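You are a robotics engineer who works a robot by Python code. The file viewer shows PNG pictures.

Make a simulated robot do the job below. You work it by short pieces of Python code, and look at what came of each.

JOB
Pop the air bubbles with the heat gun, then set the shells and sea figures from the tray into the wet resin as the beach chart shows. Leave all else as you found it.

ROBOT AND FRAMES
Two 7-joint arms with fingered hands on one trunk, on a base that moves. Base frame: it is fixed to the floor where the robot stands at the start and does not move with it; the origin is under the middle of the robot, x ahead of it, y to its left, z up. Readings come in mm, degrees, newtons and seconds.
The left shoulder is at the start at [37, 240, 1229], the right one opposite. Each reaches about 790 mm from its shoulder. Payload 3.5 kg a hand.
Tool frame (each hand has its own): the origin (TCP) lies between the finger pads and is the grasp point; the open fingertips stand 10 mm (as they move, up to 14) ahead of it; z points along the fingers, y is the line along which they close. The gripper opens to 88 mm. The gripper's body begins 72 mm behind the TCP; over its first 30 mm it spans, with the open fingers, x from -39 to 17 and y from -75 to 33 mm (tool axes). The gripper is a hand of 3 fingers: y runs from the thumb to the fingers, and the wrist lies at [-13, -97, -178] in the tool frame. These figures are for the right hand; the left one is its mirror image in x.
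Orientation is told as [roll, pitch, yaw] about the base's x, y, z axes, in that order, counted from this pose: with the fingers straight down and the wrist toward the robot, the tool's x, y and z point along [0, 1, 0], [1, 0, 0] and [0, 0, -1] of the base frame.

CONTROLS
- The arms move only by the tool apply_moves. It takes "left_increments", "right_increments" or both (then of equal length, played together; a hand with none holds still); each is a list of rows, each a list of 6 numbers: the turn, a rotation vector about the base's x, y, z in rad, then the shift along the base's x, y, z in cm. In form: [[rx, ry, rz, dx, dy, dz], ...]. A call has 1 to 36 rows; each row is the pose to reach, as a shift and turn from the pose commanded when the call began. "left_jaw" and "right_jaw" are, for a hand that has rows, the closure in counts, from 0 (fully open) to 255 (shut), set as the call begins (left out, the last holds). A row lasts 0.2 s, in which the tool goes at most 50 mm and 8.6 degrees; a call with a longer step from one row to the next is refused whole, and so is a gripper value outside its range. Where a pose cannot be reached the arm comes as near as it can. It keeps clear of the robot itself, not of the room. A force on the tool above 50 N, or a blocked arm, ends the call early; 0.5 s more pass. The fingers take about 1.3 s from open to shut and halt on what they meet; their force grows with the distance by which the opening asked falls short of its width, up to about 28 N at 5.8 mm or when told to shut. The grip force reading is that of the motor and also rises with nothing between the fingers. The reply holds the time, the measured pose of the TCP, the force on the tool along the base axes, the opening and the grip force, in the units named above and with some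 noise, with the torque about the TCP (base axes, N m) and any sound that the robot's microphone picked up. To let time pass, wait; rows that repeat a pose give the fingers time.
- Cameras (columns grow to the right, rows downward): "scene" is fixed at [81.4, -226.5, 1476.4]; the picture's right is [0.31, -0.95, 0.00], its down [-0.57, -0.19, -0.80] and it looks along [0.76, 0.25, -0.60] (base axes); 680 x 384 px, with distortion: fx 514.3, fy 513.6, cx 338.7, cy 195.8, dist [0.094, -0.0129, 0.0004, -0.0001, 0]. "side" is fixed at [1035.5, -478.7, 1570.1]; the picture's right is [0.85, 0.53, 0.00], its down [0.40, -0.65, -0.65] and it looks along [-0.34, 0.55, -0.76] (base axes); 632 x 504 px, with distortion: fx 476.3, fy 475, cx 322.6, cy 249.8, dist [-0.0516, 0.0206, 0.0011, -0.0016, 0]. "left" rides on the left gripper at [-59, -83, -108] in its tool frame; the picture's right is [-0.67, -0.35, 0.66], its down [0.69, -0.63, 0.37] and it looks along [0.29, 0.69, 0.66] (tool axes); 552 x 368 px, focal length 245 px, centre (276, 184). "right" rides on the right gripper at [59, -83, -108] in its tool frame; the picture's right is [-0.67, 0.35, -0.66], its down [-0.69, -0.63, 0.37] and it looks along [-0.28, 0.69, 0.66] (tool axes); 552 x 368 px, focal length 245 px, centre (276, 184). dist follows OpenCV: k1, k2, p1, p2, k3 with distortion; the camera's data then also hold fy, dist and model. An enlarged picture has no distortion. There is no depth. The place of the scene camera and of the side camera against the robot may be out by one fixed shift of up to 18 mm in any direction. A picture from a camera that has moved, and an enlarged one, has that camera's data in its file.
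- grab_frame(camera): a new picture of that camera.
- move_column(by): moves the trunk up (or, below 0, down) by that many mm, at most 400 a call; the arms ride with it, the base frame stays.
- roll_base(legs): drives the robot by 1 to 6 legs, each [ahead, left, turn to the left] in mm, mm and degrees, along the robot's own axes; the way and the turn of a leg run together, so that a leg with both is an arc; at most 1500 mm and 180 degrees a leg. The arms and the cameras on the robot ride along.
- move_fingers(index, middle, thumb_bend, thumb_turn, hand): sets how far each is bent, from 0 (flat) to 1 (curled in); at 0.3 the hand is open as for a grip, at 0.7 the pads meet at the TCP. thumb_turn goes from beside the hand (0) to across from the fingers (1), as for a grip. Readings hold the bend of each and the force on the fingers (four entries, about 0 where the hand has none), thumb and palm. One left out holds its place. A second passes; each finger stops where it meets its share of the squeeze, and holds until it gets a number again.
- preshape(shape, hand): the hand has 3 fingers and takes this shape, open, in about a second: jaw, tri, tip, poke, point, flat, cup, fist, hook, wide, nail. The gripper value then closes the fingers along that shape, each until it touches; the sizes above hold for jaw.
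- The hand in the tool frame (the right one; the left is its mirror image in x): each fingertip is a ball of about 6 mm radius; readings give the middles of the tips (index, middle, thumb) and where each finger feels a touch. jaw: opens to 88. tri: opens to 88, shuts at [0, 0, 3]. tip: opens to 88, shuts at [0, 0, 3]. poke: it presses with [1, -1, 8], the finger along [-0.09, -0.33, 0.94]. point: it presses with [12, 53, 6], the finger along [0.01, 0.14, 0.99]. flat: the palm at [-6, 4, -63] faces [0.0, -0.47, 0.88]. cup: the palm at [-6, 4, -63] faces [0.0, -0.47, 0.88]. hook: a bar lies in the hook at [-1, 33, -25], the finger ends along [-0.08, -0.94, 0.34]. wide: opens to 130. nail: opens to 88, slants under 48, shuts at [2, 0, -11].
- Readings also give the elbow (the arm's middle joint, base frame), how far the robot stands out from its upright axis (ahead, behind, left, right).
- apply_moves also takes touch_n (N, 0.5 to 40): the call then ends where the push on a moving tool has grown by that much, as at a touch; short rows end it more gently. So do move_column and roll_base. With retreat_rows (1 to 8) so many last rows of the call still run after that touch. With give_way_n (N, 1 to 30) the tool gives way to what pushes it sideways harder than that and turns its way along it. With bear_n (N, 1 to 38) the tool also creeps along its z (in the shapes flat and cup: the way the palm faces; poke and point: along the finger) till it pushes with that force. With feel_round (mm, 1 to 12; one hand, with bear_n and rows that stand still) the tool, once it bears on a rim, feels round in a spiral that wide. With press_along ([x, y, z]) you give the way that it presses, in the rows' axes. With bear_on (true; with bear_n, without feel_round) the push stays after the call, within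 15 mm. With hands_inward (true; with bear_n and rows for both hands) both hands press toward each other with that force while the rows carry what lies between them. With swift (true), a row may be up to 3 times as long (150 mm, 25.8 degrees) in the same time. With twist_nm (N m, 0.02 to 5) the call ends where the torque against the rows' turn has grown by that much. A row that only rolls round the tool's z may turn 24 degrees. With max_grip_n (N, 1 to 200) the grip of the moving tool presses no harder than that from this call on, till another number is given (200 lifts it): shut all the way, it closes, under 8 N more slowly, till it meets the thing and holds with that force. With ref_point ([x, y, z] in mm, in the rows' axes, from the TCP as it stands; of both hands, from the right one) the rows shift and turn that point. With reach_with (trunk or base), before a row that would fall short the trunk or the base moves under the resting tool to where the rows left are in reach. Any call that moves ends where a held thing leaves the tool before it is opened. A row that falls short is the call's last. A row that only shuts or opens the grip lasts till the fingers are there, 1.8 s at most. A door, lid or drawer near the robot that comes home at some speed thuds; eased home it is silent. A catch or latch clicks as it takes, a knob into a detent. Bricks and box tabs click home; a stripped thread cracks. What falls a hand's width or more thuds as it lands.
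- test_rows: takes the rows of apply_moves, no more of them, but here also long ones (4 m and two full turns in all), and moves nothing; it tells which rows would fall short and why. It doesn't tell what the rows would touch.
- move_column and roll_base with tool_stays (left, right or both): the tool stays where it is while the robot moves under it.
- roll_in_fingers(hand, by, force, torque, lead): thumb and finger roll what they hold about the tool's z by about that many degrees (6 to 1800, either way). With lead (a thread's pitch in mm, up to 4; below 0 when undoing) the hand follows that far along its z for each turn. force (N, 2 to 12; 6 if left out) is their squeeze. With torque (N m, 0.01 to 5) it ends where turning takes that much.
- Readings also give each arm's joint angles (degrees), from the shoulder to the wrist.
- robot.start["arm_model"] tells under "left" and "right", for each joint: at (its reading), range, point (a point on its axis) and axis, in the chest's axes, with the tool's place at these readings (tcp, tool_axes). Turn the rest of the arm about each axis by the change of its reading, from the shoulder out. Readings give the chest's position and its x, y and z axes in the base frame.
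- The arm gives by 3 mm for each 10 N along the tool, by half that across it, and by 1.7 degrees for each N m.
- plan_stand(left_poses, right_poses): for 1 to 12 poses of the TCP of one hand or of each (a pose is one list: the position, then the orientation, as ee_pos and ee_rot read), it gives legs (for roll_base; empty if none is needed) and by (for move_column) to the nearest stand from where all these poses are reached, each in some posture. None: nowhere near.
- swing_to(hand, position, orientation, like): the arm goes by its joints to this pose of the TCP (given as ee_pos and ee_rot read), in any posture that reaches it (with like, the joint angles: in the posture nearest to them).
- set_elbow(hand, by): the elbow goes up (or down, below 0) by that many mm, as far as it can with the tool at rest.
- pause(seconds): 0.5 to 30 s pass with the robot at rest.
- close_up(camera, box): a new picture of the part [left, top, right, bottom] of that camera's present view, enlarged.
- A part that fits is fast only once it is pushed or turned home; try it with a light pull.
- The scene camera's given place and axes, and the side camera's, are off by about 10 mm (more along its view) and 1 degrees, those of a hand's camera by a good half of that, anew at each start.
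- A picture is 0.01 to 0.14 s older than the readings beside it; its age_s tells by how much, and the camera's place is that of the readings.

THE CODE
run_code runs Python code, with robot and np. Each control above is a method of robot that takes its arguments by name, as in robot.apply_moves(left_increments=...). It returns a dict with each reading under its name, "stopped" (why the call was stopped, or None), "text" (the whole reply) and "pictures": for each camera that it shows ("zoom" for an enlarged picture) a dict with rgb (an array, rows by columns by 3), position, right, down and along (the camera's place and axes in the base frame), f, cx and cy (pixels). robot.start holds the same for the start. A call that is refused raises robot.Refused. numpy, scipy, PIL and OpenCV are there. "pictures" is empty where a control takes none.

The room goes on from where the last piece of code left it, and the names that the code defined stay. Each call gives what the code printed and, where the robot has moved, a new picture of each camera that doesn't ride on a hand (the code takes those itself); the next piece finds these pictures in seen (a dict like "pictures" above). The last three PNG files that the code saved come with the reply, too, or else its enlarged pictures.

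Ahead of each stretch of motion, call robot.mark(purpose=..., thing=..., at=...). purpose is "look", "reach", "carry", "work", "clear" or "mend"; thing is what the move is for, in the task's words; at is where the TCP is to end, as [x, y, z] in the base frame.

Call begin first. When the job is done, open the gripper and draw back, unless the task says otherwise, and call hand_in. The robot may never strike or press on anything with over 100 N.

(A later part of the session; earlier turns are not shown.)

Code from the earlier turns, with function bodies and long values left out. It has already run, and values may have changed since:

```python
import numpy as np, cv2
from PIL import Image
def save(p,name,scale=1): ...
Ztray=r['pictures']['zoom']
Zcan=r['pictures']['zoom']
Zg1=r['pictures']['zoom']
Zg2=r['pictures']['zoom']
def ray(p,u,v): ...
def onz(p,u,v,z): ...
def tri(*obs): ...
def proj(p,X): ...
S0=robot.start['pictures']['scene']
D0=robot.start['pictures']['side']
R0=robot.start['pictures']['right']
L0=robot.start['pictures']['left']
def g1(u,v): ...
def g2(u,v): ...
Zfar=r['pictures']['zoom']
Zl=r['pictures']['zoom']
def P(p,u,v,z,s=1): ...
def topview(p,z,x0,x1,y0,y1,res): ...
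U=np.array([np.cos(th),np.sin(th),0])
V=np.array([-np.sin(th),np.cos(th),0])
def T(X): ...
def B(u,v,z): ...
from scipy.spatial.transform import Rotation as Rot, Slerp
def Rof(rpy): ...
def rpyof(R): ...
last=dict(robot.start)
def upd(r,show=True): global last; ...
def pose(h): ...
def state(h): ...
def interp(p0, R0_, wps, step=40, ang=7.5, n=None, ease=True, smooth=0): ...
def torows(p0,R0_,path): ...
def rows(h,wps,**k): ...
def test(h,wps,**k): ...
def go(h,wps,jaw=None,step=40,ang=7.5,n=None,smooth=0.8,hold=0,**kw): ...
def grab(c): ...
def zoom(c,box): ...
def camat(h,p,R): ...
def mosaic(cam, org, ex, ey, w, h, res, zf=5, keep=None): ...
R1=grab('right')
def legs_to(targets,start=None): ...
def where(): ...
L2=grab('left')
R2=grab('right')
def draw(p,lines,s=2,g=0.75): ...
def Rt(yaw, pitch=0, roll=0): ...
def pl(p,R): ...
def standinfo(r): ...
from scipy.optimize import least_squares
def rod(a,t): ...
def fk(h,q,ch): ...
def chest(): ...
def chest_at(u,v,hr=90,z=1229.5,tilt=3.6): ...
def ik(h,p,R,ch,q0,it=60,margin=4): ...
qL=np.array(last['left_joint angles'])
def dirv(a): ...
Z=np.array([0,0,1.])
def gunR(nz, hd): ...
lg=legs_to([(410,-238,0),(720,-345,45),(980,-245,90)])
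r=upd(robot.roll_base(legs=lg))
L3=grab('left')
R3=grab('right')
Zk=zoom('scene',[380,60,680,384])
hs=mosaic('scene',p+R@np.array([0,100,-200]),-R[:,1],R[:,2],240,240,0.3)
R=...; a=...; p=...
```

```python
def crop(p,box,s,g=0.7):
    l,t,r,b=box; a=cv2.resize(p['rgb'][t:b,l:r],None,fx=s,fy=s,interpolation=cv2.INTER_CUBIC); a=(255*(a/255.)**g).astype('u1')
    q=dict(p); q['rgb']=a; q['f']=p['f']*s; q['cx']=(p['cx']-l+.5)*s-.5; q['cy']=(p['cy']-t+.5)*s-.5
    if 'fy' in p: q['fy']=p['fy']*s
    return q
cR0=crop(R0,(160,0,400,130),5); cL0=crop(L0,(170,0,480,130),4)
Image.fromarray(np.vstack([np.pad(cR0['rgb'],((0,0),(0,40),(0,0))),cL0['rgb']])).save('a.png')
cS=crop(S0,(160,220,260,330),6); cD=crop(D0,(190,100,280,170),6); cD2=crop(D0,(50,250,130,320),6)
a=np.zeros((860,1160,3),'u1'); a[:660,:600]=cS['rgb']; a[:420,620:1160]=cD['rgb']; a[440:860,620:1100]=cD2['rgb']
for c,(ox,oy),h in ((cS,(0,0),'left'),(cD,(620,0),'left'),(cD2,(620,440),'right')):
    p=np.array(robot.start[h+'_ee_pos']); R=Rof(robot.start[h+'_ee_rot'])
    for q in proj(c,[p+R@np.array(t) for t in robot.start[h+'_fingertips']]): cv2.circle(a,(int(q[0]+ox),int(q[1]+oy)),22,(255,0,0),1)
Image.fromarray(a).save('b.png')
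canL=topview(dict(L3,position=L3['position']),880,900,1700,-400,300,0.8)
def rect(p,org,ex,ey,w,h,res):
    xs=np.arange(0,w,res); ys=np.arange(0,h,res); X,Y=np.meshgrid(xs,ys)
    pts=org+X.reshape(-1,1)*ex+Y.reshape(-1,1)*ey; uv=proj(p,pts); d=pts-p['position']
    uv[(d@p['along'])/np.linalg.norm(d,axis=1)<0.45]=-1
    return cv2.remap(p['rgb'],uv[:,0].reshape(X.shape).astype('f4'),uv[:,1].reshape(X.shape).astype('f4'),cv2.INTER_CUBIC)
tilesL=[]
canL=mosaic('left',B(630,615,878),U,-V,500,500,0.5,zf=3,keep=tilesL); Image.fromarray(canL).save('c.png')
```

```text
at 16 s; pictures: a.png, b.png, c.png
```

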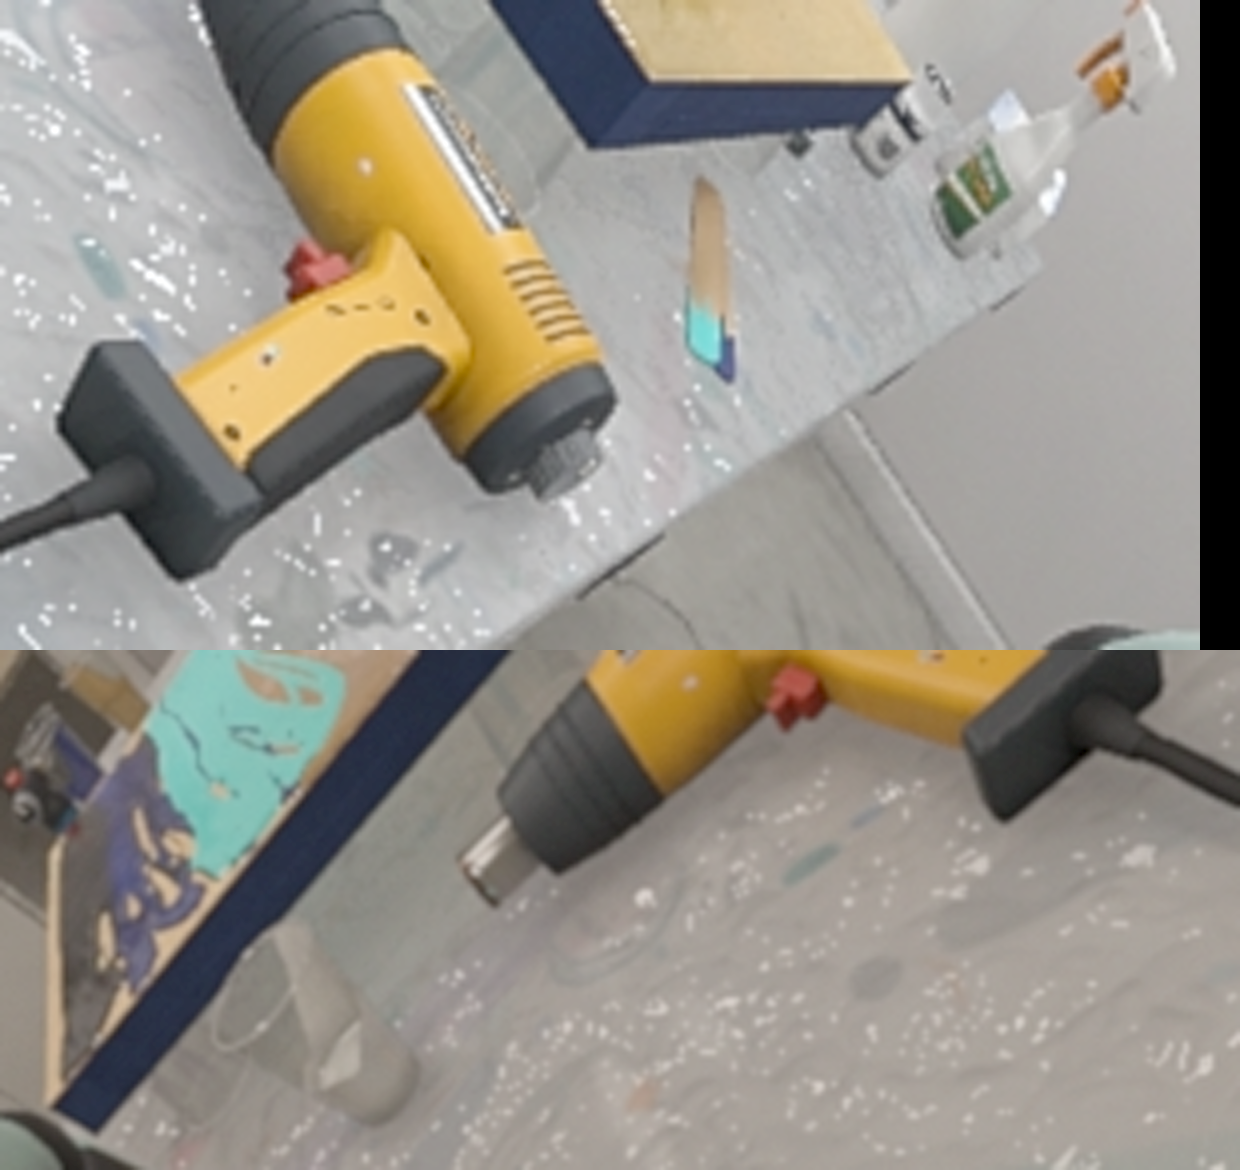

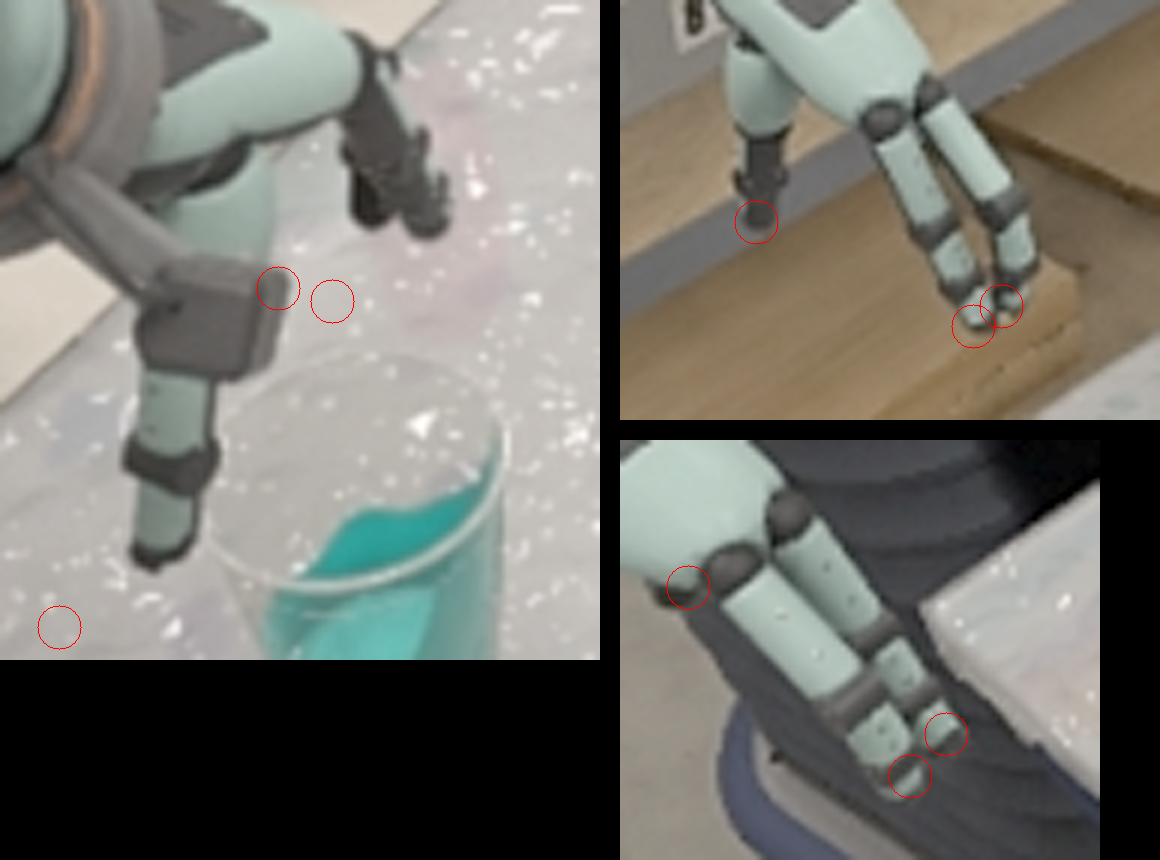

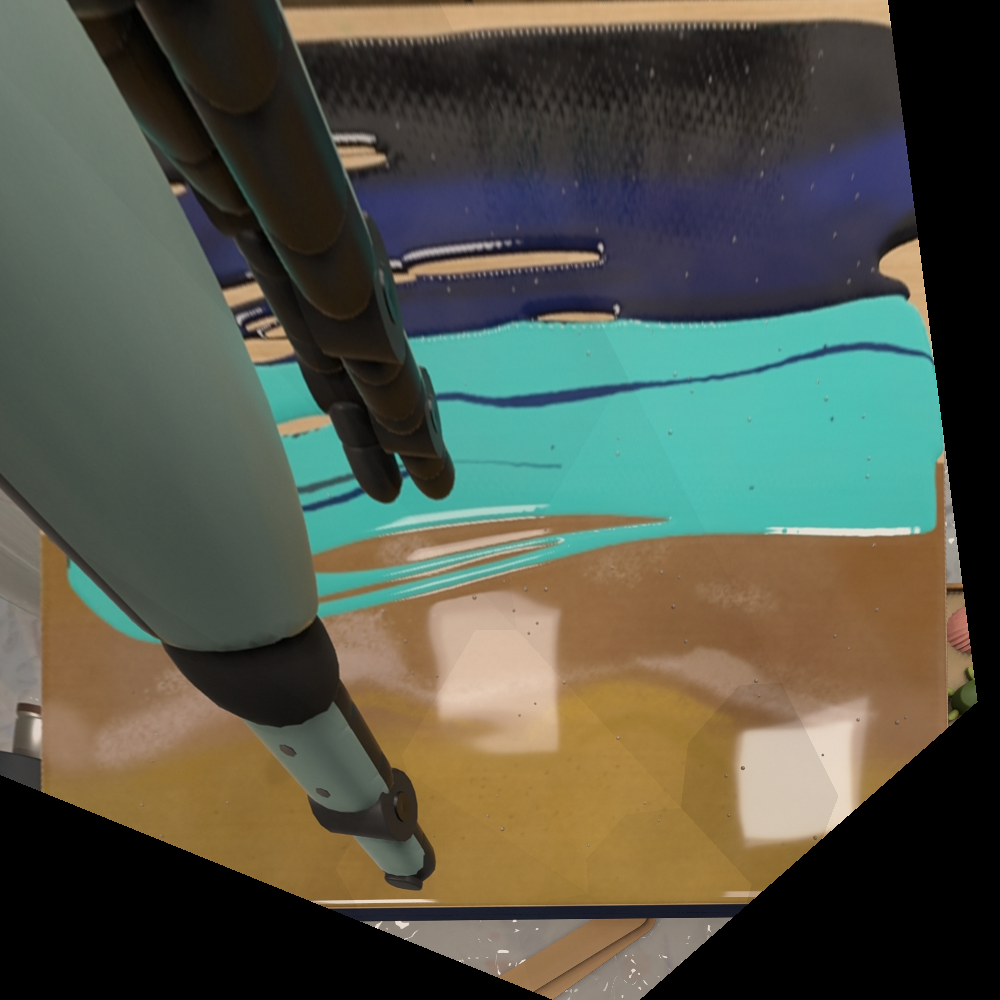

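```python
OBS=[]  # (cam, picture, u, v, id, sigma in mrad)
def ob(cam,p,u,v,i,s=1.,sig=1.5):
    o,d=ray(p,(u+.5)/s-.5,(v+.5)/s-.5); Rc=np.stack([p['right'],p['down'],p['along']],1); Rc=Rot.from_matrix(Rc).as_matrix()
    OBS.append((cam,np.array(o),Rc,Rc.T@d,i,sig))
def obm(cam,p,org,res,x,y,i,sig=1.5):
    q=proj(p,org+U*x*res-V*y*res)[0]; ob(cam,p,q[0],q[1],i,1,sig)
o894=B(630,615,894); o878=B(630,615,878)
for i,(a,b,c) in enumerate([((854,463),None,(832,419)),((686,562),None,(672,520)),((581,508),None,(561,466)),((835,797),None,(823,755)),((632,777),None,(618,738)),((517,867),None,(502,829)),((771,532),None,(751,488)),((688,649),None,(673,607)),((894,614),None,(875,572)),((543,630),(528,604),(526,590)),((561,631),(548,605),(544,591)),((491,637),(478,613),(474,599)),((160,877),(154,854),(160,837)),((129,472),(117,452),None),((958,504),None,(942,463)),((44,569),(42,548),(41,531)),((351,782),(344,758),None),((121,109),(98,91),None),((262,120),(243,95),None),((624,292),None,(602,250))]):
    k='c%d'%i
    obm('scene',S0,o894,.5,*a,k)
    if b: obm('side',D0,o894,.5,*b,k)
    if c: obm('left',L3,o878,.5,*c,k,3)
for k,a,b in [('cNL',(39,946),(44,925)),('cFL',(44,42),(35,25)),('cFR',(961,33),None),('cNR',(951,943),None)]:
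    obm('scene',S0,o894,.5,*a,k)
    if b: obm('side',D0,o894,.5,*b,k)
ob('right',cR0,648,82,'cNL',1,3); ob('right',cR0,912,81,'cNR',1,3); ob('left',cL0,53,1107-650,'cFL',1,3); ob('left',cL0,52,843-650,'cFR',1,4)
ob('right',cR0,590,147,'NLb',1,3); ob('side',Zg1,834,546,'NLb',1.5); ob('scene',Zcan,471,324,'NLb')
og=B(300,330,822)
for k,a,b,c,d in [('scrT',(464,544),(1298,570),(421,317),None),('scrB',(197,591),(992,612),(231,433),None),('gO',(435,524),(1265,549),(386,303),None),('gII',(374,519),(1196,544),(336,311),None),('gdot',(272,545),(1077,567),(267,358),None),('gwhite',None,(1371,421),(365,166),(690,683)),('tstain',(349,418),(1011,432),(100,265),(811,864)),('torange',(240,160),(908,170),None,(646,1097)),('lampR',(658,383),(1560,413),None,None),('lampY',(654,414),(1557,443),None,None),('tab',(439,448),(1214,476),None,None)]:
    sg=4 if k[0]=='t' else 1.2
    if a: obm('side',D0,og,.4,*a,k,sg)
    obm('scene',S0,og,.4,b[0]-800,b[1],k,sg)
    if c: ob('right',cR0,*c,k,1,2*sg)
    if d: ob('left',cL0,d[0],d[1]-650,k,1,2*sg)
for k,a,b in [('trayFR',(241,115),(298,167)),('trayNR',(453,154),(400,300)),('eye1',(275,170),(226,237)),('eye2',(366,168),(307,282)),('cabin',(294,123),(296,210))]:
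    ob('scene',Ztray,*a,k); ob('right',R3,*b,k,2.4,3)
ob('right',R1,430,218,'fjoint',2.5,4); ob('right',R2,74,167,'fjoint',2,4); ob('left',L2,1003,58,'fjoint',2,4)
ob('right',R1,630,472,'frameTop',2.5,4); ob('right',R2,345,436,'frameTop',2,4)
ob('right',R1,445,578,'frameTop2',2.5,5); ob('right',R2,60,655,'frameTop2',2,5)
ob('side',D0,449,249,'chartb',1,2); ob('scene',S0,263,193,'chartb',1,2)
KN={}
def tips(r,h): 
    p=np.array(r[h+'_ee_pos']); R=Rof(r[h+'_ee_rot']); return [p+R@np.array(t) for t in r[h+'_fingertips']]
t=tips(robot.start,'left'); KN['l0i'],KN['l0m'],KN['l0t']=t; t=tips(robot.start,'right'); KN['r0i'],KN['r0m'],_=t
t=tips(last,'left'); KN['l3i'],KN['l3m'],KN['l3t']=t; t=tips(last,'right'); KN['r3i'],KN['r3m'],_=t
ob('scene',cS,427,217,'l0i',1,3); ob('scene',cS,372,204,'l0m',1,3); ob('scene',cS,160,543,'l0t',1,5)
ob('side',cD,976-620,313,'l0i',1,3); ob('side',cD,1006-620,297,'l0m',1,3); ob('side',cD,760-620,208,'l0t',1,4)
ob('side',cD2,898-620,776-440,'r0m',1,3); ob('side',cD2,942-620,728-440,'r0i',1,3)
p,R=pose('left')
for k,(x,y) in (('l3m',(236,606)),('l3t',(574,592))):
    q=proj(S0,p+R@np.array([0,100-x*.3,-200+y*.3]))[0]; ob('scene',S0,*q,k,1,2.5)
ob('left',Ztip_left,455,126,'l3i',2,6); ob('left',Ztip_left,414,174,'l3m',2,6); ob('right',Ztip_right,562,148,'r3i',2,6); ob('right',Ztip_right,601,195,'r3m',2,6)
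SYM=[]
for k,a,b in [('cap',(679,662),(345,690)),('s1',(446,541),(581,572)),('s2',(505,575),(520,604))]:
    ob('left',Ztip_left,*a,'L'+k,2,3); ob('right',Ztip_right,*b,'R'+k,2,3); SYM.append(k)
CN=['scene','side','left','right']; CAL={c:np.zeros(6) for c in CN}; PT={}
def ba(verbose=True):
    global CAL
    ids=sorted({o[4] for o in OBS if o[4] not in KN and not (o[4][0] in 'LR' and o[4][1:] in SYM)})
    def init(i):
        if i in PT: return PT[i]
        A=np.eye(3)*1e-6; b=np.zeros(3)
        for o in OBS:
            if o[4]==i: d=o[2]@o[3]; M=np.eye(3)-np.outer(d,d); A+=M; b+=M@o[1]
        return np.linalg.solve(A,b)
    x0=np.r_[np.concatenate([CAL[c] for c in CN]),880,770,np.array([[0,-55,5],[5,-55,-35],[5,-55,-25]]).ravel(),np.concatenate([init(i) for i in ids])]
    ix={i:k for k,i in enumerate(ids)}
    ci=np.array([CN.index(o[0]) for o in OBS]); Po=np.array([o[1] for o in OBS]); Ro=np.array([o[2] for o in OBS]); Do=np.array([o[3] for o in OBS]); sg=np.array([o[5] for o in OBS])*1e-3
    cids=[ix[i] for i in ids if i[0]=='c' and (i[1:].isdigit() or i[1:] in ('NL','FL','FR','NR'))]; tids=[ix[i] for i in ids if i in ('tstain','torange') or i.startswith('T_')]
    def res(x,parts=False):
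        C=x[:24].reshape(4,6); sy=x[26:35].reshape(3,3); X=x[35:].reshape(-1,3); pts=[]
        for o in OBS:
            i=o[4]
            if i in KN: pts.append(KN[i])
            elif i in ix: pts.append(X[ix[i]])
            else:
                p,R,_=tip_left if i[0]=='L' else tip_right; pts.append(p+R@(sy[SYM.index(i[1:])]*([-1,1,1] if i[0]=='L' else 1)))
        loc=np.einsum('nji,nj->ni',Ro,np.array(pts)-Po)-C[ci,3:]
        loc=Rot.from_rotvec(np.radians(C[ci,:3])).inv().apply(loc); loc/=np.linalg.norm(loc,axis=1)[:,None]
        r=(loc-Do)/sg[:,None]
        pr=[C[:2,:3].ravel()/0.8,C[:2,3:].ravel()/12,C[2:,:3].ravel()/0.45,C[2:,3:].ravel()/4,(X[cids,2]-x[24])/1.5,(X[tids,2]-x[25])/1.5,(sy-np.array([[0,-55,5],[5,-55,-35],[5,-55,-25]])).ravel()/10]
        if parts: return r
        return np.concatenate([r.ravel()]+pr)
    s=least_squares(res,x0,loss='soft_l1',f_scale=2,x_scale='jac',max_nfev=60); x=s.x
    for k,c in enumerate(CN): CAL[c]=x[6*k:6*k+6]
    for i in ids: PT[i]=x[35:].reshape(-1,3)[ix[i]]
    r=np.linalg.norm(res(x,True),axis=1)
    if verbose:
        for c in CN: print(c,np.round(CAL[c],2).tolist())
        print('canvas z',x[24],'table z',x[25],'rms',np.sqrt((r**2).mean()),[(o[0],o[4],round(float(e),1)) for o,e in zip(OBS,r) if e>2.5])
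    return x
x=ba()
for k in ['cNL','cFL','cFR','cNR','NLb','scrT','scrB','gO','gII','tab','lampR','lampY','gwhite','tstain','trayFR','trayNR','eye1','eye2','cabin','fjoint','frameTop','frameTop2','chartb']: print(k,T(PT[k]))
def fix(p,cam):
    Rc=Rot.from_matrix(np.stack([p['right'],p['down'],p['along']],1)).as_matrix(); c=CAL[cam]; R2_=Rc@Rot.from_rotvec(np.radians(c[:3])).as_matrix()
    return dict(p,position=np.array(p['position'])+Rc@c[3:],right=R2_[:,0],down=R2_[:,1],along=R2_[:,2])
```

```text
scene [-0.46, -0.47, -0.37, -15.39, 12.1, -0.58]
side [0.18, -0.48, 0.19, 4.05, 4.52, 14.81]
left [-0.47, -0.36, 0.04, 1.67, 2.54, 4.8]
right [0.2, 0.76, -0.06, -3.66, 0.16, 3.9]
canvas z 870.6358758180703 table z 758.8553190561869 rms 0.45008896469965026 []
cNL [642.6 161.6 869.2]
cFL [636.7 617.2 869.3]
cFR [1089.9  621.1  870.9]
cNR [1094.3  165.8  870.5]
NLb [642.5 160.7 830.5]
scrT [477.1 116.7 808.6]
scrB [364.9 101.1 798.7]
gO [465.1 125.2 807.5]
gII [439.7 127.6 805.4]
tab [461.2 160.1 792.3]
lampR [558.9 174.3 824.9]
lampY [557.4 162.3 825.2]
gwhite [498.5 173.9 814. ]
tstain [409.5 186.1 758.9]
trayFR [1523.6  426.9  765.9]
trayNR [1520.1  307.9  767.9]
eye1 [1438.7  382.3  773.5]
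eye2 [1463.6  339.7  773.6]
cabin [1488.5  387.1  780.3]
fjoint [ 879.1 -973.9    6.4]
frameTop [ 114.7 -966.3  171.2]
frameTop2 [ 111.2 -481.9  176.4]
chartb [484.3 562.4 759.8]
at 16 s; pictures: none, as the robot has not moved
```

```python
Zg1c=fix(Zg1,'side'); Zg2c=fix(Zg2,'scene')
# silhouette points of yellow barrel and of steel nozzle (pixels at 1.5x)
sil={'barrel':[(Zg1c,(520,325)),(Zg1c,(575,277)),(Zg1c,(358,457)),(Zg1c,(520,595)),(Zg1c,(620,503)),(Zg1c,(700,425)),(Zg2c,(580,141)),(Zg2c,(680,181)),(Zg2c,(470,237)),(Zg2c,(630,305))],
     'noz':[(Zg1c,(790,159)),(Zg1c,(855,217)),(Zg2c,(340,83)),(Zg2c,(320,136))]}
def resid(x):
    a=B(x[0],60,x[1]); b=B(x[2],300,x[3]); d=(b-a)/np.linalg.norm(b-a); out=[]
    for k,rr in (('barrel',x[4]),('noz',x[5])):
        for p,(u,v) in sil[k]:
            o,e=ray(p,u/1.5,v/1.5); n=np.cross(d,e); n/=np.linalg.norm(n); out.append(abs((o-a)@n)-rr)
    return np.array(out)
s=least_squares(resid,[522,797,550,797,36,17]); print(s.x,resid(s.x))
ga=B(s.x[0],60,s.x[1]); gb=B(s.x[2],300,s.x[3]); gd=(gb-ga)/np.linalg.norm(gb-ga); print('heading',np.degrees(np.arctan2(gd@V,gd@U)),'slope',np.degrees(np.arcsin(gd[2])))
print('dial',T(tri((Zg1c,346/1.5,590/1.5),(Zg2c,734/1.5,273/1.5))[0]))
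def circ(c,d,r,n=60):
    e1=np.cross(d,Z); e1/=np.linalg.norm(e1); e2=np.cross(d,e1); t=np.linspace(0,2*np.pi,n); return c+r*(np.outer(np.cos(t),e1)+np.outer(np.sin(t),e2))
def over(p,sets,s=1.5,g=1):
    a=cv2.resize(p['rgb'],None,fx=s,fy=s,interpolation=cv2.INTER_CUBIC); a=(255*(a/255.)**g).astype('u1')
    for pts,col in sets:
        pts=np.atleast_2d(pts); pts=pts[((pts-p['position'])@p['along'])>10]
        if len(pts)==0: continue
        for x,y in (proj(p,pts)+.5)*s-.5:
            if abs(x)<9000 and abs(y)<9000: cv2.circle(a,(int(round(x)),int(round(y))),1,col,-1)
    return a
sets=[(circ(ga+gd*t,gd,r),c) for t,r,c in [(-10,15,(255,0,0)),(20,s.x[4],(0,255,0)),(100,s.x[4],(0,0,255)),(150,s.x[4],(0,255,0)),(250,s.x[5],(255,0,0))]]
Image.fromarray(over(Zg1c,sets)).save('a.png'); Image.fromarray(over(Zg2c,sets)).save('b.png')
Dc=fix(D0,'side'); print('table edge',T(onz(Dc,102,277,759)),T(onz(fix(Zl,'side'),948/1.5,700/1.5,759)),T(onz(fix(Zfar,'scene'),935/1.5,176/1.5,759)))
```

```text
[523.8 795.2 549.9 795.8  36.4  16.8] [-0.4 -0.   0.9  0.6  0.5 -0.6 -0.  -0.4 -0.  -0.4  0.2  0.2 -0.2 -0.2]
heading 83.78416463077683 slope 0.1594958128718935
dial [518.9  44.2 799.7]
table edge [-25.1   8.4 759. ] [596.5   6.9 759. ] [1795.7   28.5  759. ]
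at 16 s; pictures: a.png, b.png
```

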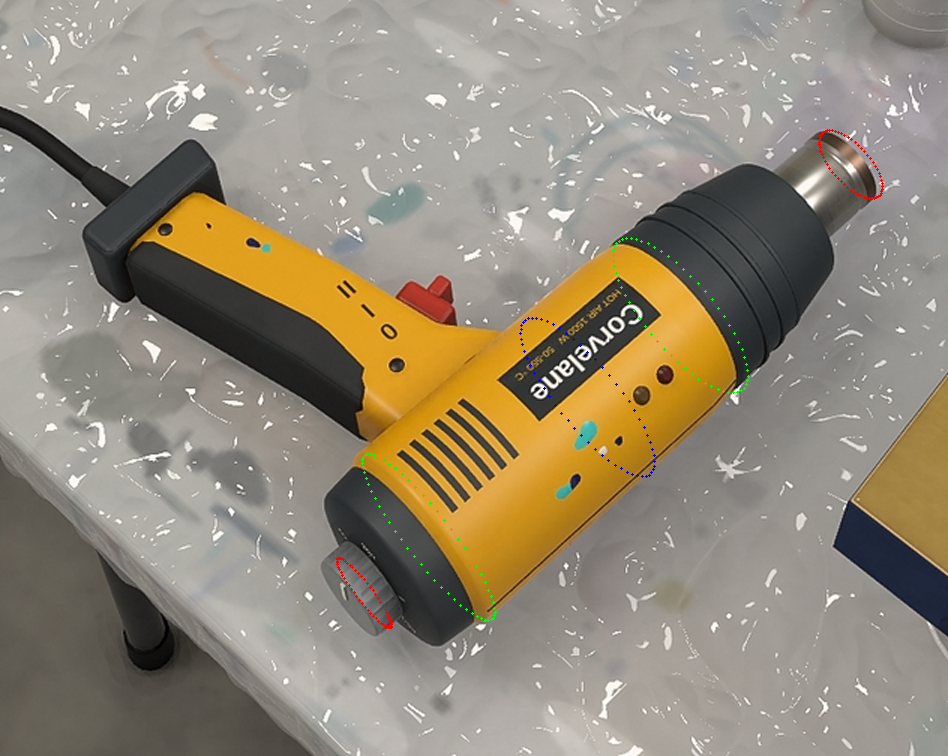

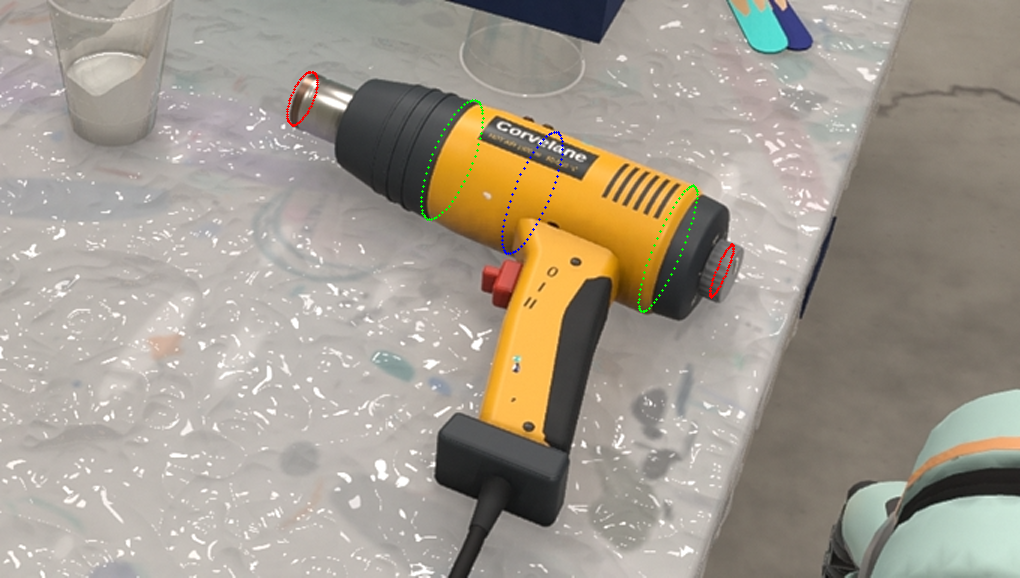

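```python
gd=np.array([gd[0],gd[1],0]); gd/=np.linalg.norm(gd); gl=np.cross(gd,Z)   # gl: from handle side to far side
Rg=gunR(gd,-gl); gc=ga+gd*117; gc[2]=795.5; pg=gc-gl*3-Z*18
print(T(pg),pg,rpyof(Rg))
for su,sv,dz in [(982,-248,0),(982,-248,-100),(1020,-215,-100)]:
    q,e,a,Ps=ik('left',pg,Rg,chest_at(su,sv,z=1229.5+dz),qL); print(su,sv,dz,q,e,a,T(Ps[3]))
r=test('left',[(pg+Z*205,Rg)]); r=test('left',[(pg+Z*205,Rg),(pg,Rg)])
```

```text
[533.5 176.6 777.5] [ 885.1 -135.1  777.5] [  0.    0.  -16.1]
982 -248 0 [  35.3   38.8    3.8   32.7  104.6 -118.4  -84.5] 0.03540192367510669 0.006853542840092804 [ 571.   -36.6 1051. ]
982 -248 -100 [  29.5   42.5   10.1   58.6  124.5 -142.1  -51.6] 0.02004440821029577 0.0032115621988365347 [547.8 -65.9 948.7]
1020 -215 -100 [  24.9   46.    13.3   59.1  129.2 -146.2  -52.4] 0.06950196154550221 0.01510250699842575 [568.1 -56.7 950.9]
every row is in reach
left fingertips at the last pose, as now bent (base frame): [[929.0, -154.0, 982.0], [933.0, -141.0, 981.0], [835.0, -122.0, 983.0]]
every row is in reach
left fingertips at the last pose, as now bent (base frame): [[929.0, -154.0, 777.0], [933.0, -141.0, 776.0], [835.0, -122.0, 778.0]]
at 16 s; pictures: scene, side
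```

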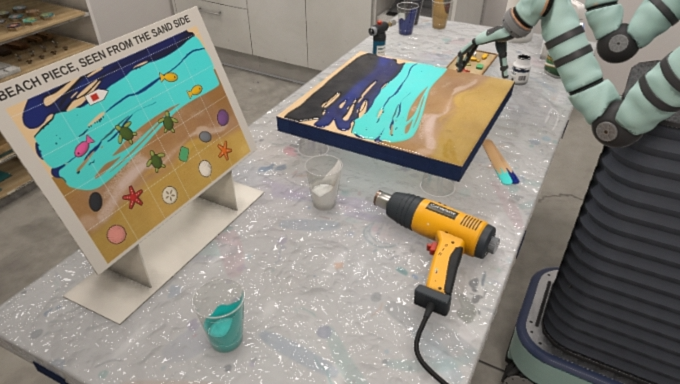

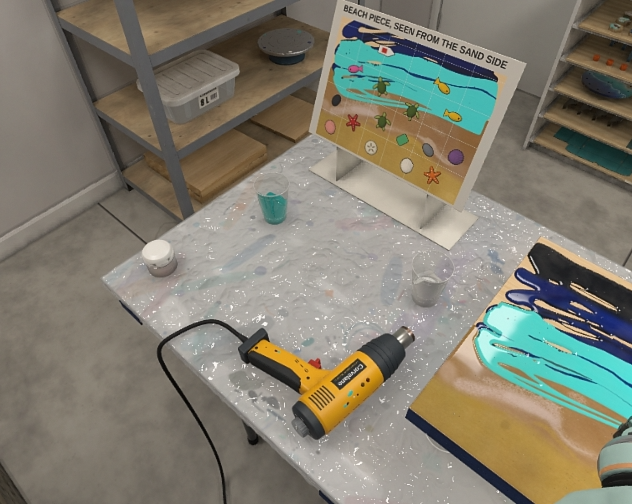

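```python
def go2(wl,wr,n=None,step=40,ang=7.5,smooth=0.8,hold=0,dry=False,**kw):
    if n is None: n=max(len(rows('left',wl,step=step,ang=ang)),len(rows('right',wr,step=step,ang=ang)))
    a=rows('left',wl,step=step,ang=ang,n=n,smooth=smooth); b=rows('right',wr,step=step,ang=ang,n=n,smooth=smooth)
    a+=[a[-1]]*hold; b+=[b[-1]]*hold
    t=robot.test_rows(left_increments=a,right_increments=b)['text']
    if dry or not t.startswith('every row'):
        print(t); return None
    r=upd(robot.apply_moves(left_increments=a,right_increments=b,**kw)); state('left'); state('right'); return r
robot.mark(purpose='reach',thing='heat gun',at=[float(x) for x in pg])
r=go2([(pg+Z*205,Rg)],[(B(1230,150,1085),Rt(5))])
if r:
    r=upd(robot.move_column(by=-100)); print(r['text'])
    L4=grab('left'); R4=grab('right'); save(L4,'l.png',2.4); save(R4,'r.png',2.4)
```

```text
right hand would fall short: row 2, 3, 4, 5, 6, 7, 8, 9, 10, 11, 12, 13, 14 (row 2: the arm would meet the robot's body; short by 6.0 mm and 6.0 degrees; another posture of the arm reaches the last pose; with reach_with the robot looks for a place from which the rows are in reach)
left fingertips at the last pose, as now bent (base frame): [[929.0, -154.0, 982.0], [933.0, -141.0, 981.0], [835.0, -122.0, 983.0]]
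right fingertips at the last pose, as now bent (base frame): [[1565.0, -233.0, 1084.0], [1580.0, -233.0, 1083.0], [1562.0, -332.0, 1085.0]]
at 16 s; pictures: scene, side
```

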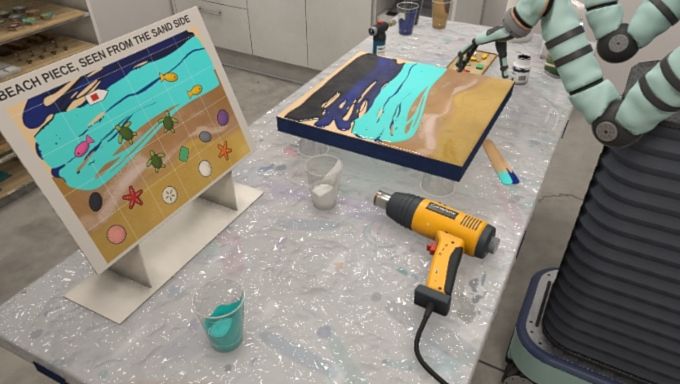

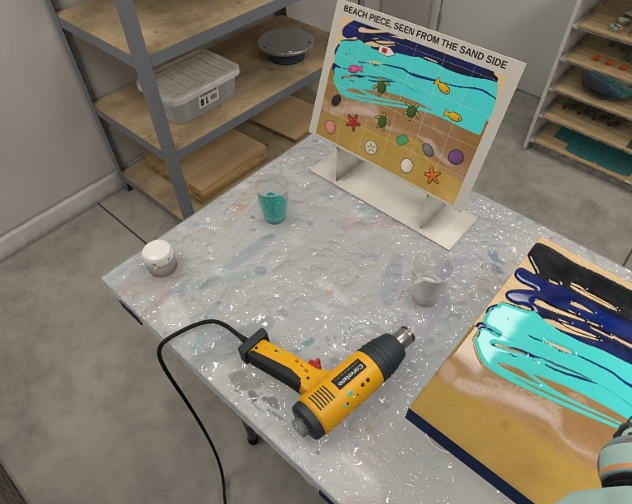

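```python
p0,R0_=pose('right'); print(T(p0))
for wps in ([(B(1240,200,1075),Rt(5,-15))],[(B(1240,200,1075),Rt(0,0))],[(B(1300,170,1050),Rt(-50,-10)),(B(1230,200,1070),Rt(10,-10))],[(B(1230,170,1070),Rt(10,-25))]):
    test('right',wps)
```

```text
[1315.8  129.1 1053.6]
every row is in reach
right fingertips at the last pose, as now bent (base frame): [[1584.0, -187.0, 1087.0], [1598.0, -187.0, 1086.0], [1581.0, -283.0, 1062.0]]
right hand would fall short: row 10, 11, 12 (row 10: the arm would meet the robot's body; short by 9.0 mm and 7.0 degrees; another posture of the arm reaches the last pose; with reach_with the robot looks for a place from which the rows are in reach)
right fingertips at the last pose, as now bent (base frame): [[1588.0, -186.0, 1074.0], [1602.0, -187.0, 1073.0], [1576.0, -284.0, 1075.0]]
every row is in reach
right fingertips at the last pose, as now bent (base frame): [[1570.0, -184.0, 1077.0], [1584.0, -183.0, 1076.0], [1575.0, -282.0, 1061.0]]
right hand would fall short: row 8, 9, 10, 11, 12, 13, 14 (row 8: joint 4, 6 at its end (1 is at the shoulder); short by 7.0 mm and 7.0 degrees; another posture of the arm reaches the last pose; with reach_with the robot looks for a place from which the rows are in reach)
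right fingertips at the last pose, as now bent (base frame): [[1565.0, -217.0, 1090.0], [1579.0, -216.0, 1089.0], [1570.0, -307.0, 1049.0]]
at 16 s; pictures: scene, side
```

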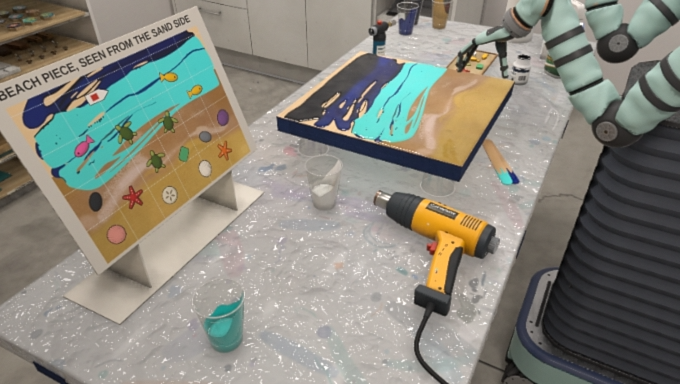

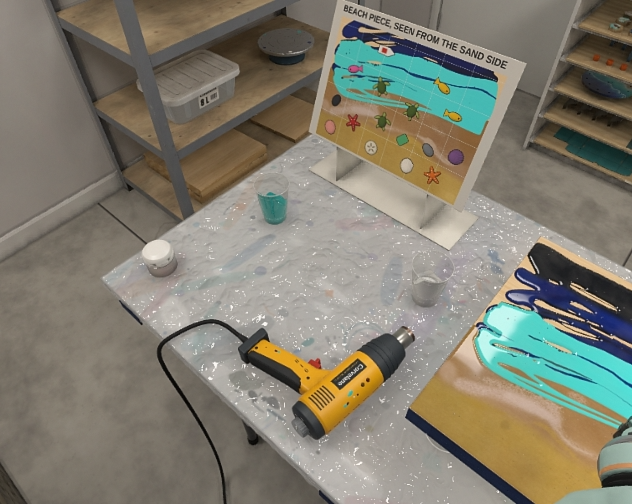

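```python
robot.mark(purpose='reach',thing='heat gun',at=[float(x) for x in pg])
r=go2([(pg+Z*205,Rg)],[(B(1240,200,1075),Rt(5,-15))])
if r:
    R4=grab('right'); L4a=grab('left')
    r=upd(robot.move_column(by=-100)); print(r['text'])
    L4=grab('left'); R4b=grab('right'); save(L4,'l.png',2.4); save(R4,'r.png',2.4); save(R4b,'r2.png',2.4)
```

```text
t 20.0 stopped None
left {'ee_pos': [883.7, -135.7, 984.3], 'ee_rot': [0.1, -0.4, -16.0], 'wrist_force': [-0.4, -0.2, 0.3], 'torque': [0.01, 0.04, 0.01], 'width': 87.7, 'grasp_force': 0.2, 'joint angles': [30.5, 57.9, 0.0, 70.8, 148.2, -142.1, -36.2], 'elbow': [806.5, -380.0, 1105.4]}
right {'ee_pos': [1585.1, -233.5, 1075.9], 'ee_rot': [-0.1, -14.9, 85.0], 'wrist_force': [0.0, 0.0, 0.4], 'torque': [0.01, -0.01, 0.0], 'width': 87.7, 'grasp_force': 0.1, 'joint angles': [24.2, 19.9, 9.9, 135.8, 69.1, -130.7, 57.2], 'elbow': [1609.8, -520.2, 978.2]}
t 21.8 stopped None
t: 21.8
left_ee_pos: [882.7, -136.5, 884.9]
left_ee_rot: [-0.1, -0.1, -15.9]
left_wrist_force: [-0.4, -0.2, -0.4]
left_torque: [-0.02, 0.0, 0.02]
left_width: 87.7
left_grasp_force: 0.0
left_shape: jaw
left_bend: [0.3, 0.3, 0.3, 0.97]
left_finger forces: [0.1, 0.0, 0.0, 0.0, 0.0, 0.0]
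left_fingertips: [[-4.9, 49.1, 2.0], [9.2, 49.8, 3.0], [0.2, -49.5, 0.9]]
left_joint angles: [28.3, 76.6, -13.8, 79.8, 152.9, -115.7, -54.2]
left_elbow: [766.5, -388.7, 1066.4]
right_ee_pos: [1584.6, -236.2, 976.3]
right_ee_rot: [-0.1, -14.9, 85.1]
right_wrist_force: [0.4, 0.3, 0.7]
right_torque: [-0.02, 0.0, -0.01]
right_width: 87.7
right_grasp_force: 0.1
right_shape: jaw
right_bend: [0.3, 0.3, 0.3, 0.97]
right_finger forces: [0.0, 0.0, 0.0, 0.0, 0.0, 0.0]
right_fingertips: [[5.0, 48.8, 1.9], [-8.9, 50.1, 2.9], [0.5, -49.9, 1.2]]
right_joint angles: [24.0, 61.6, -2.4, 142.5, 72.8, -103.1, 79.4]
right_elbow: [1766.3, -556.0, 987.9]
trunk travel left (down, up): [-205.0, 250.0]
robot x, y, heading: [1254.2, -630.2, 80.5]
stands out: [508.0, 259.0, 603.0, 570.0]
chest position: [1255.0, -610.0, 1128.5]
chest axes: [[0.1662, 0.9721, -0.1656], [-0.9857, 0.1685, -0.0005], [0.0274, 0.1633, 0.9862]]
at 22 s; pictures: scene, side, l.png, r.png, r2.png
```

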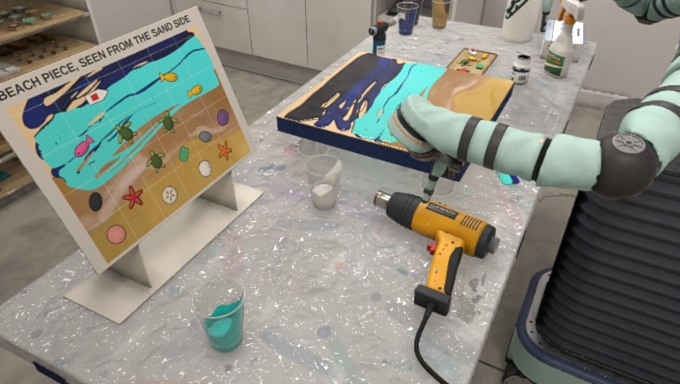

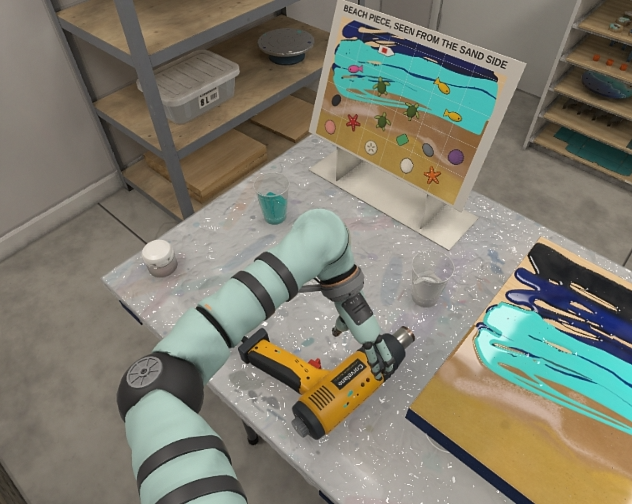

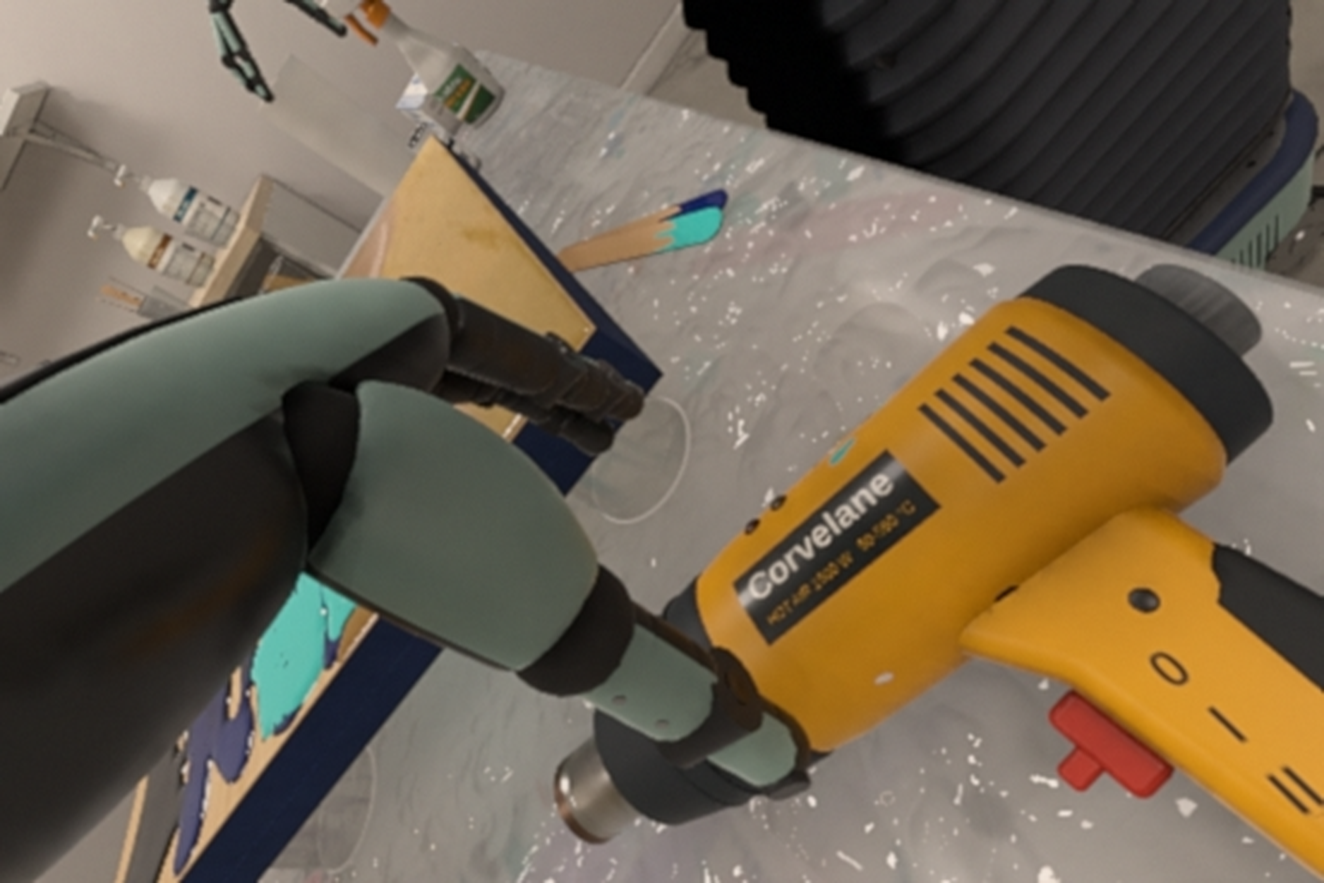

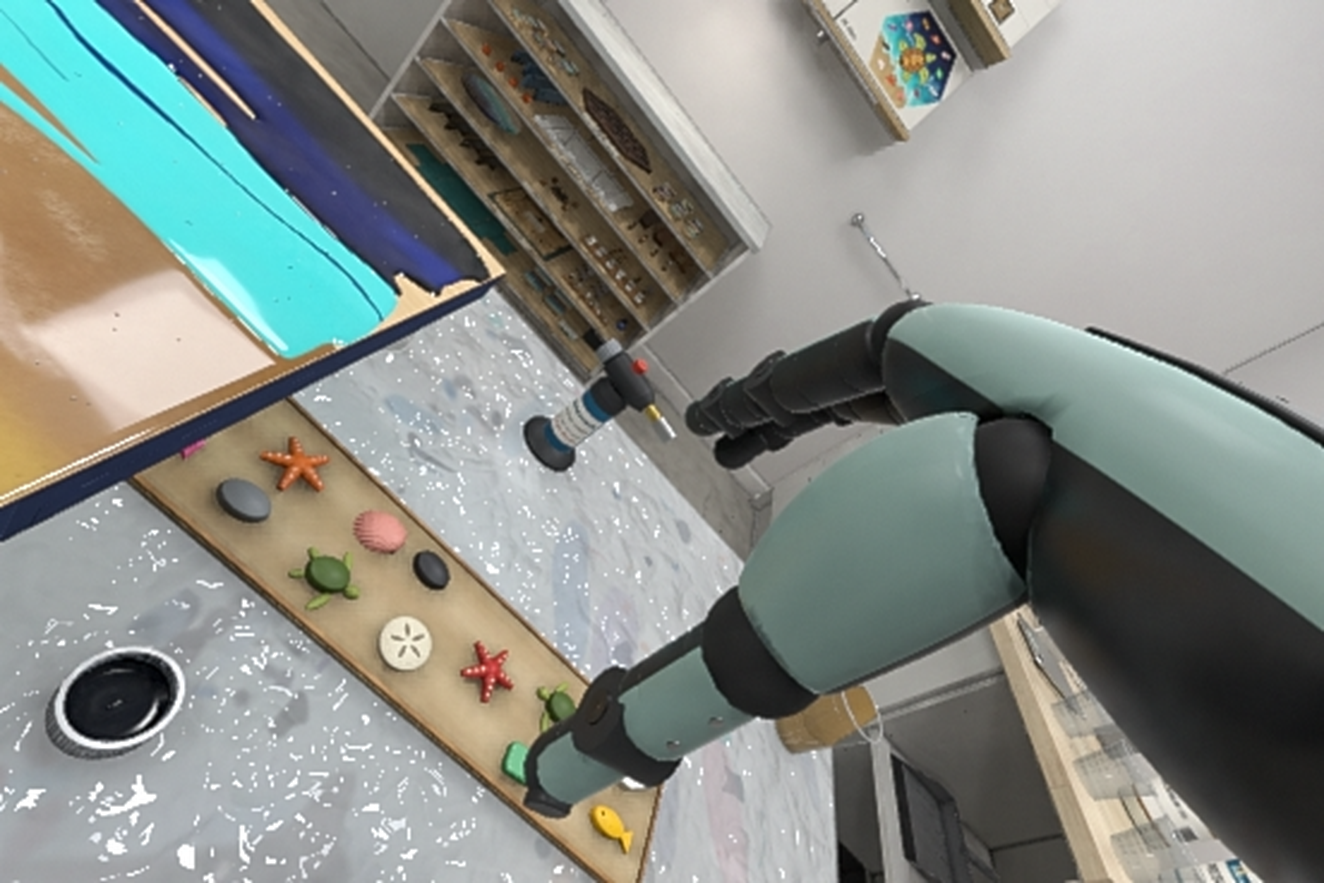

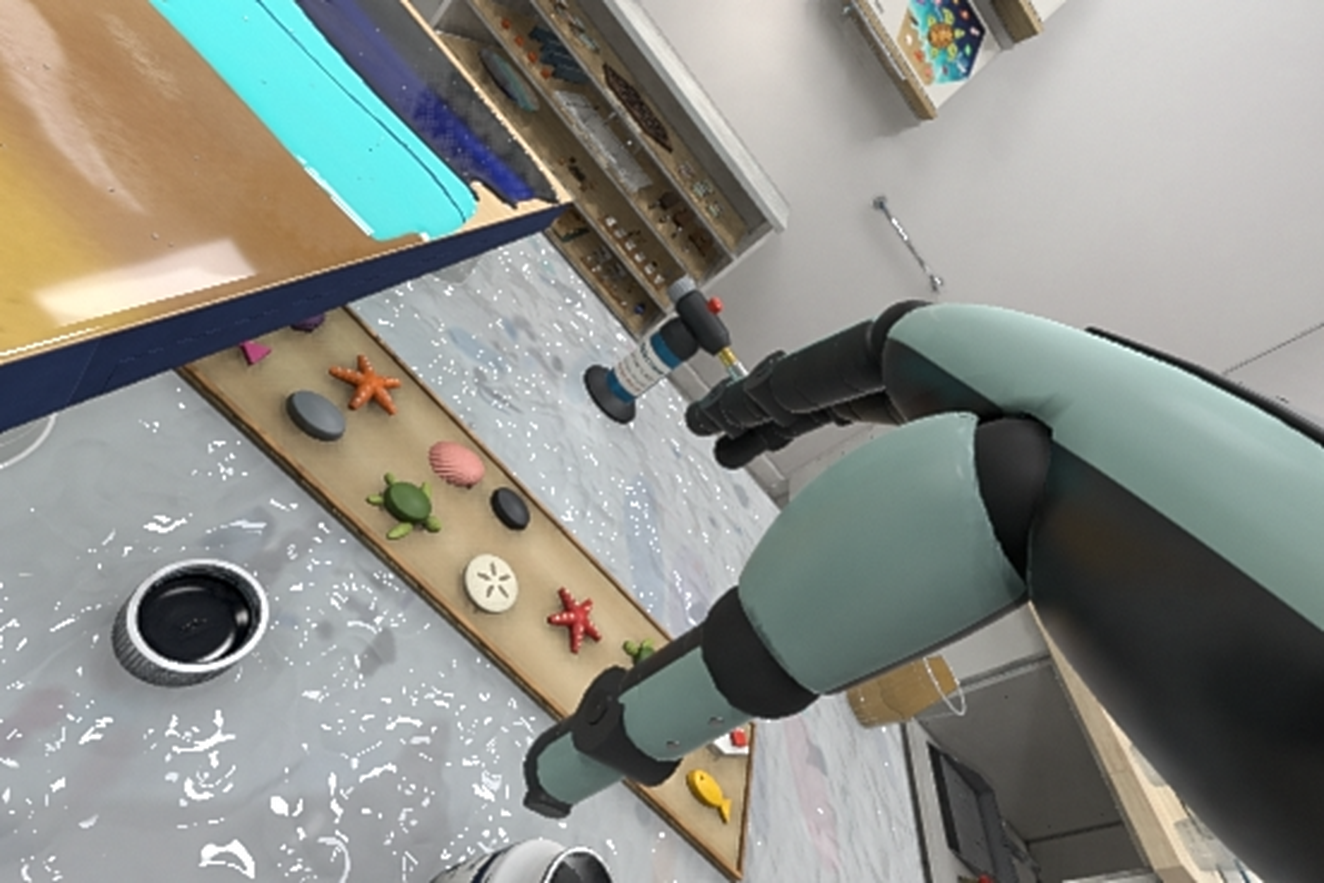

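```python
for k,uv in [('scrT',(1144,600)),('gO',(1169,668)),('gII',(1296,790)),('gwhite',(884,678)),('lampR',(753,526)),('lampY',(777,503)),('cNL',(596,327)),('NLb',(663,374)),('cNR',(432,136))]:
    ob('left',L4,*uv,k,2.4,3)
ob('right',R4,504,274,'cFR',2.4,3); ob('right',R4b,570,203,'cFR',2.4,3)
for k,a,b in [('dollar',(406,641),(493,580)),('rstar',(488,670),(576,620)),('ostar',(296,463),(366,383)),('gpeb',(244,498),(317,414)),('bpeb',(432,568),(511,506))]:
    ob('right',R4,*a,k,2.4,4); ob('right',R4b,*b,k,2.4,4)
ob('right',R3,22,312,'rstar',2.4,5); ob('right',R4b,741,880,'trayNR',2.4,4); ob('right',R4b,739,738,'cabin',2.4,5)
ob('right',R4,273,363,'c14x',2.4,4); 
OBS.pop()
x=ba()
for k in ['cNL','cFL','cFR','cNR','NLb','scrT','gO','gII','tab','dollar','rstar','ostar','gpeb','bpeb','trayFR','trayNR']: print(k,T(PT[k]))
Zg1c=fix(Zg1,'side'); Zg2c=fix(Zg2,'scene'); L4c=fix(L4,'left')
sil={'barrel':[(Zg1c,(520,325)),(Zg1c,(575,277)),(Zg1c,(358,457)),(Zg1c,(520,595)),(Zg1c,(620,503)),(Zg1c,(700,425)),(Zg2c,(580,141)),(Zg2c,(680,181)),(Zg2c,(470,237)),(Zg2c,(630,305)),(L4c,(900/1.6,397/1.6)),(L4c,(800/1.6,483/1.6)),(L4c,(900/1.6,706/1.6))],
     'noz':[(Zg1c,(790,159)),(Zg1c,(855,217)),(Zg2c,(340,83)),(Zg2c,(320,136)),(L4c,(585/1.6,744/1.6)),(L4c,(625/1.6,828/1.6))]}
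s=least_squares(resid,[522,797,550,797,36,17]); print(s.x,resid(s.x))
a=rect(fix(R4b,'right'),B(900,480,765),U,-V,680,380,0.5); b=rect(fix(R4,'right'),B(900,480,765),U,-V,680,380,0.5)
Image.fromarray(np.vstack([a,b])).save('t.png')
```

```text
scene [-0.59, -0.47, -0.45, -14.64, 9.81, -2.51]
side [0.08, -0.5, 0.23, 3.11, 3.07, 14.3]
left [-0.3, -0.31, 0.13, 1.19, 4.37, 6.53]
right [0.24, 0.87, -0.07, -3.36, 0.95, 4.11]
canvas z 870.797547460168 table z 758.7596617723897 rms 0.5682490277922962 []
cNL [642.3 159.6 870.6]
cFL [636.  616.1 869.2]
cFR [1094.8  621.5  869.5]
cNR [1095.5  166.2  870.7]
NLb [641.9 159.7 831.5]
scrT [476.3 114.8 810. ]
gO [464.2 123.2 808.8]
gII [438.7 125.9 806.7]
tab [460.7 158.7 793.3]
dollar [1262.7  338.3  773.2]
rstar [1329.1  370.6  764.5]
ostar [1122.7  385.3  769.8]
gpeb [1124.4  339.5  770.9]
bpeb [1243.2  397.4  771.7]
trayFR [1525.9  427.2  763.8]
trayNR [1522.6  307.7  765.3]
[523.2 796.1 549.1 796.   36.3  16.8] [-0.5 -0.1  0.9  0.8  0.8 -0.4  0.5  0.  -0.4 -0.7 -1.3 -0.3  0.8 -0.1
  0.4  0.3 -0.7 -0.6  0.7]
at 22 s; pictures: t.png
```

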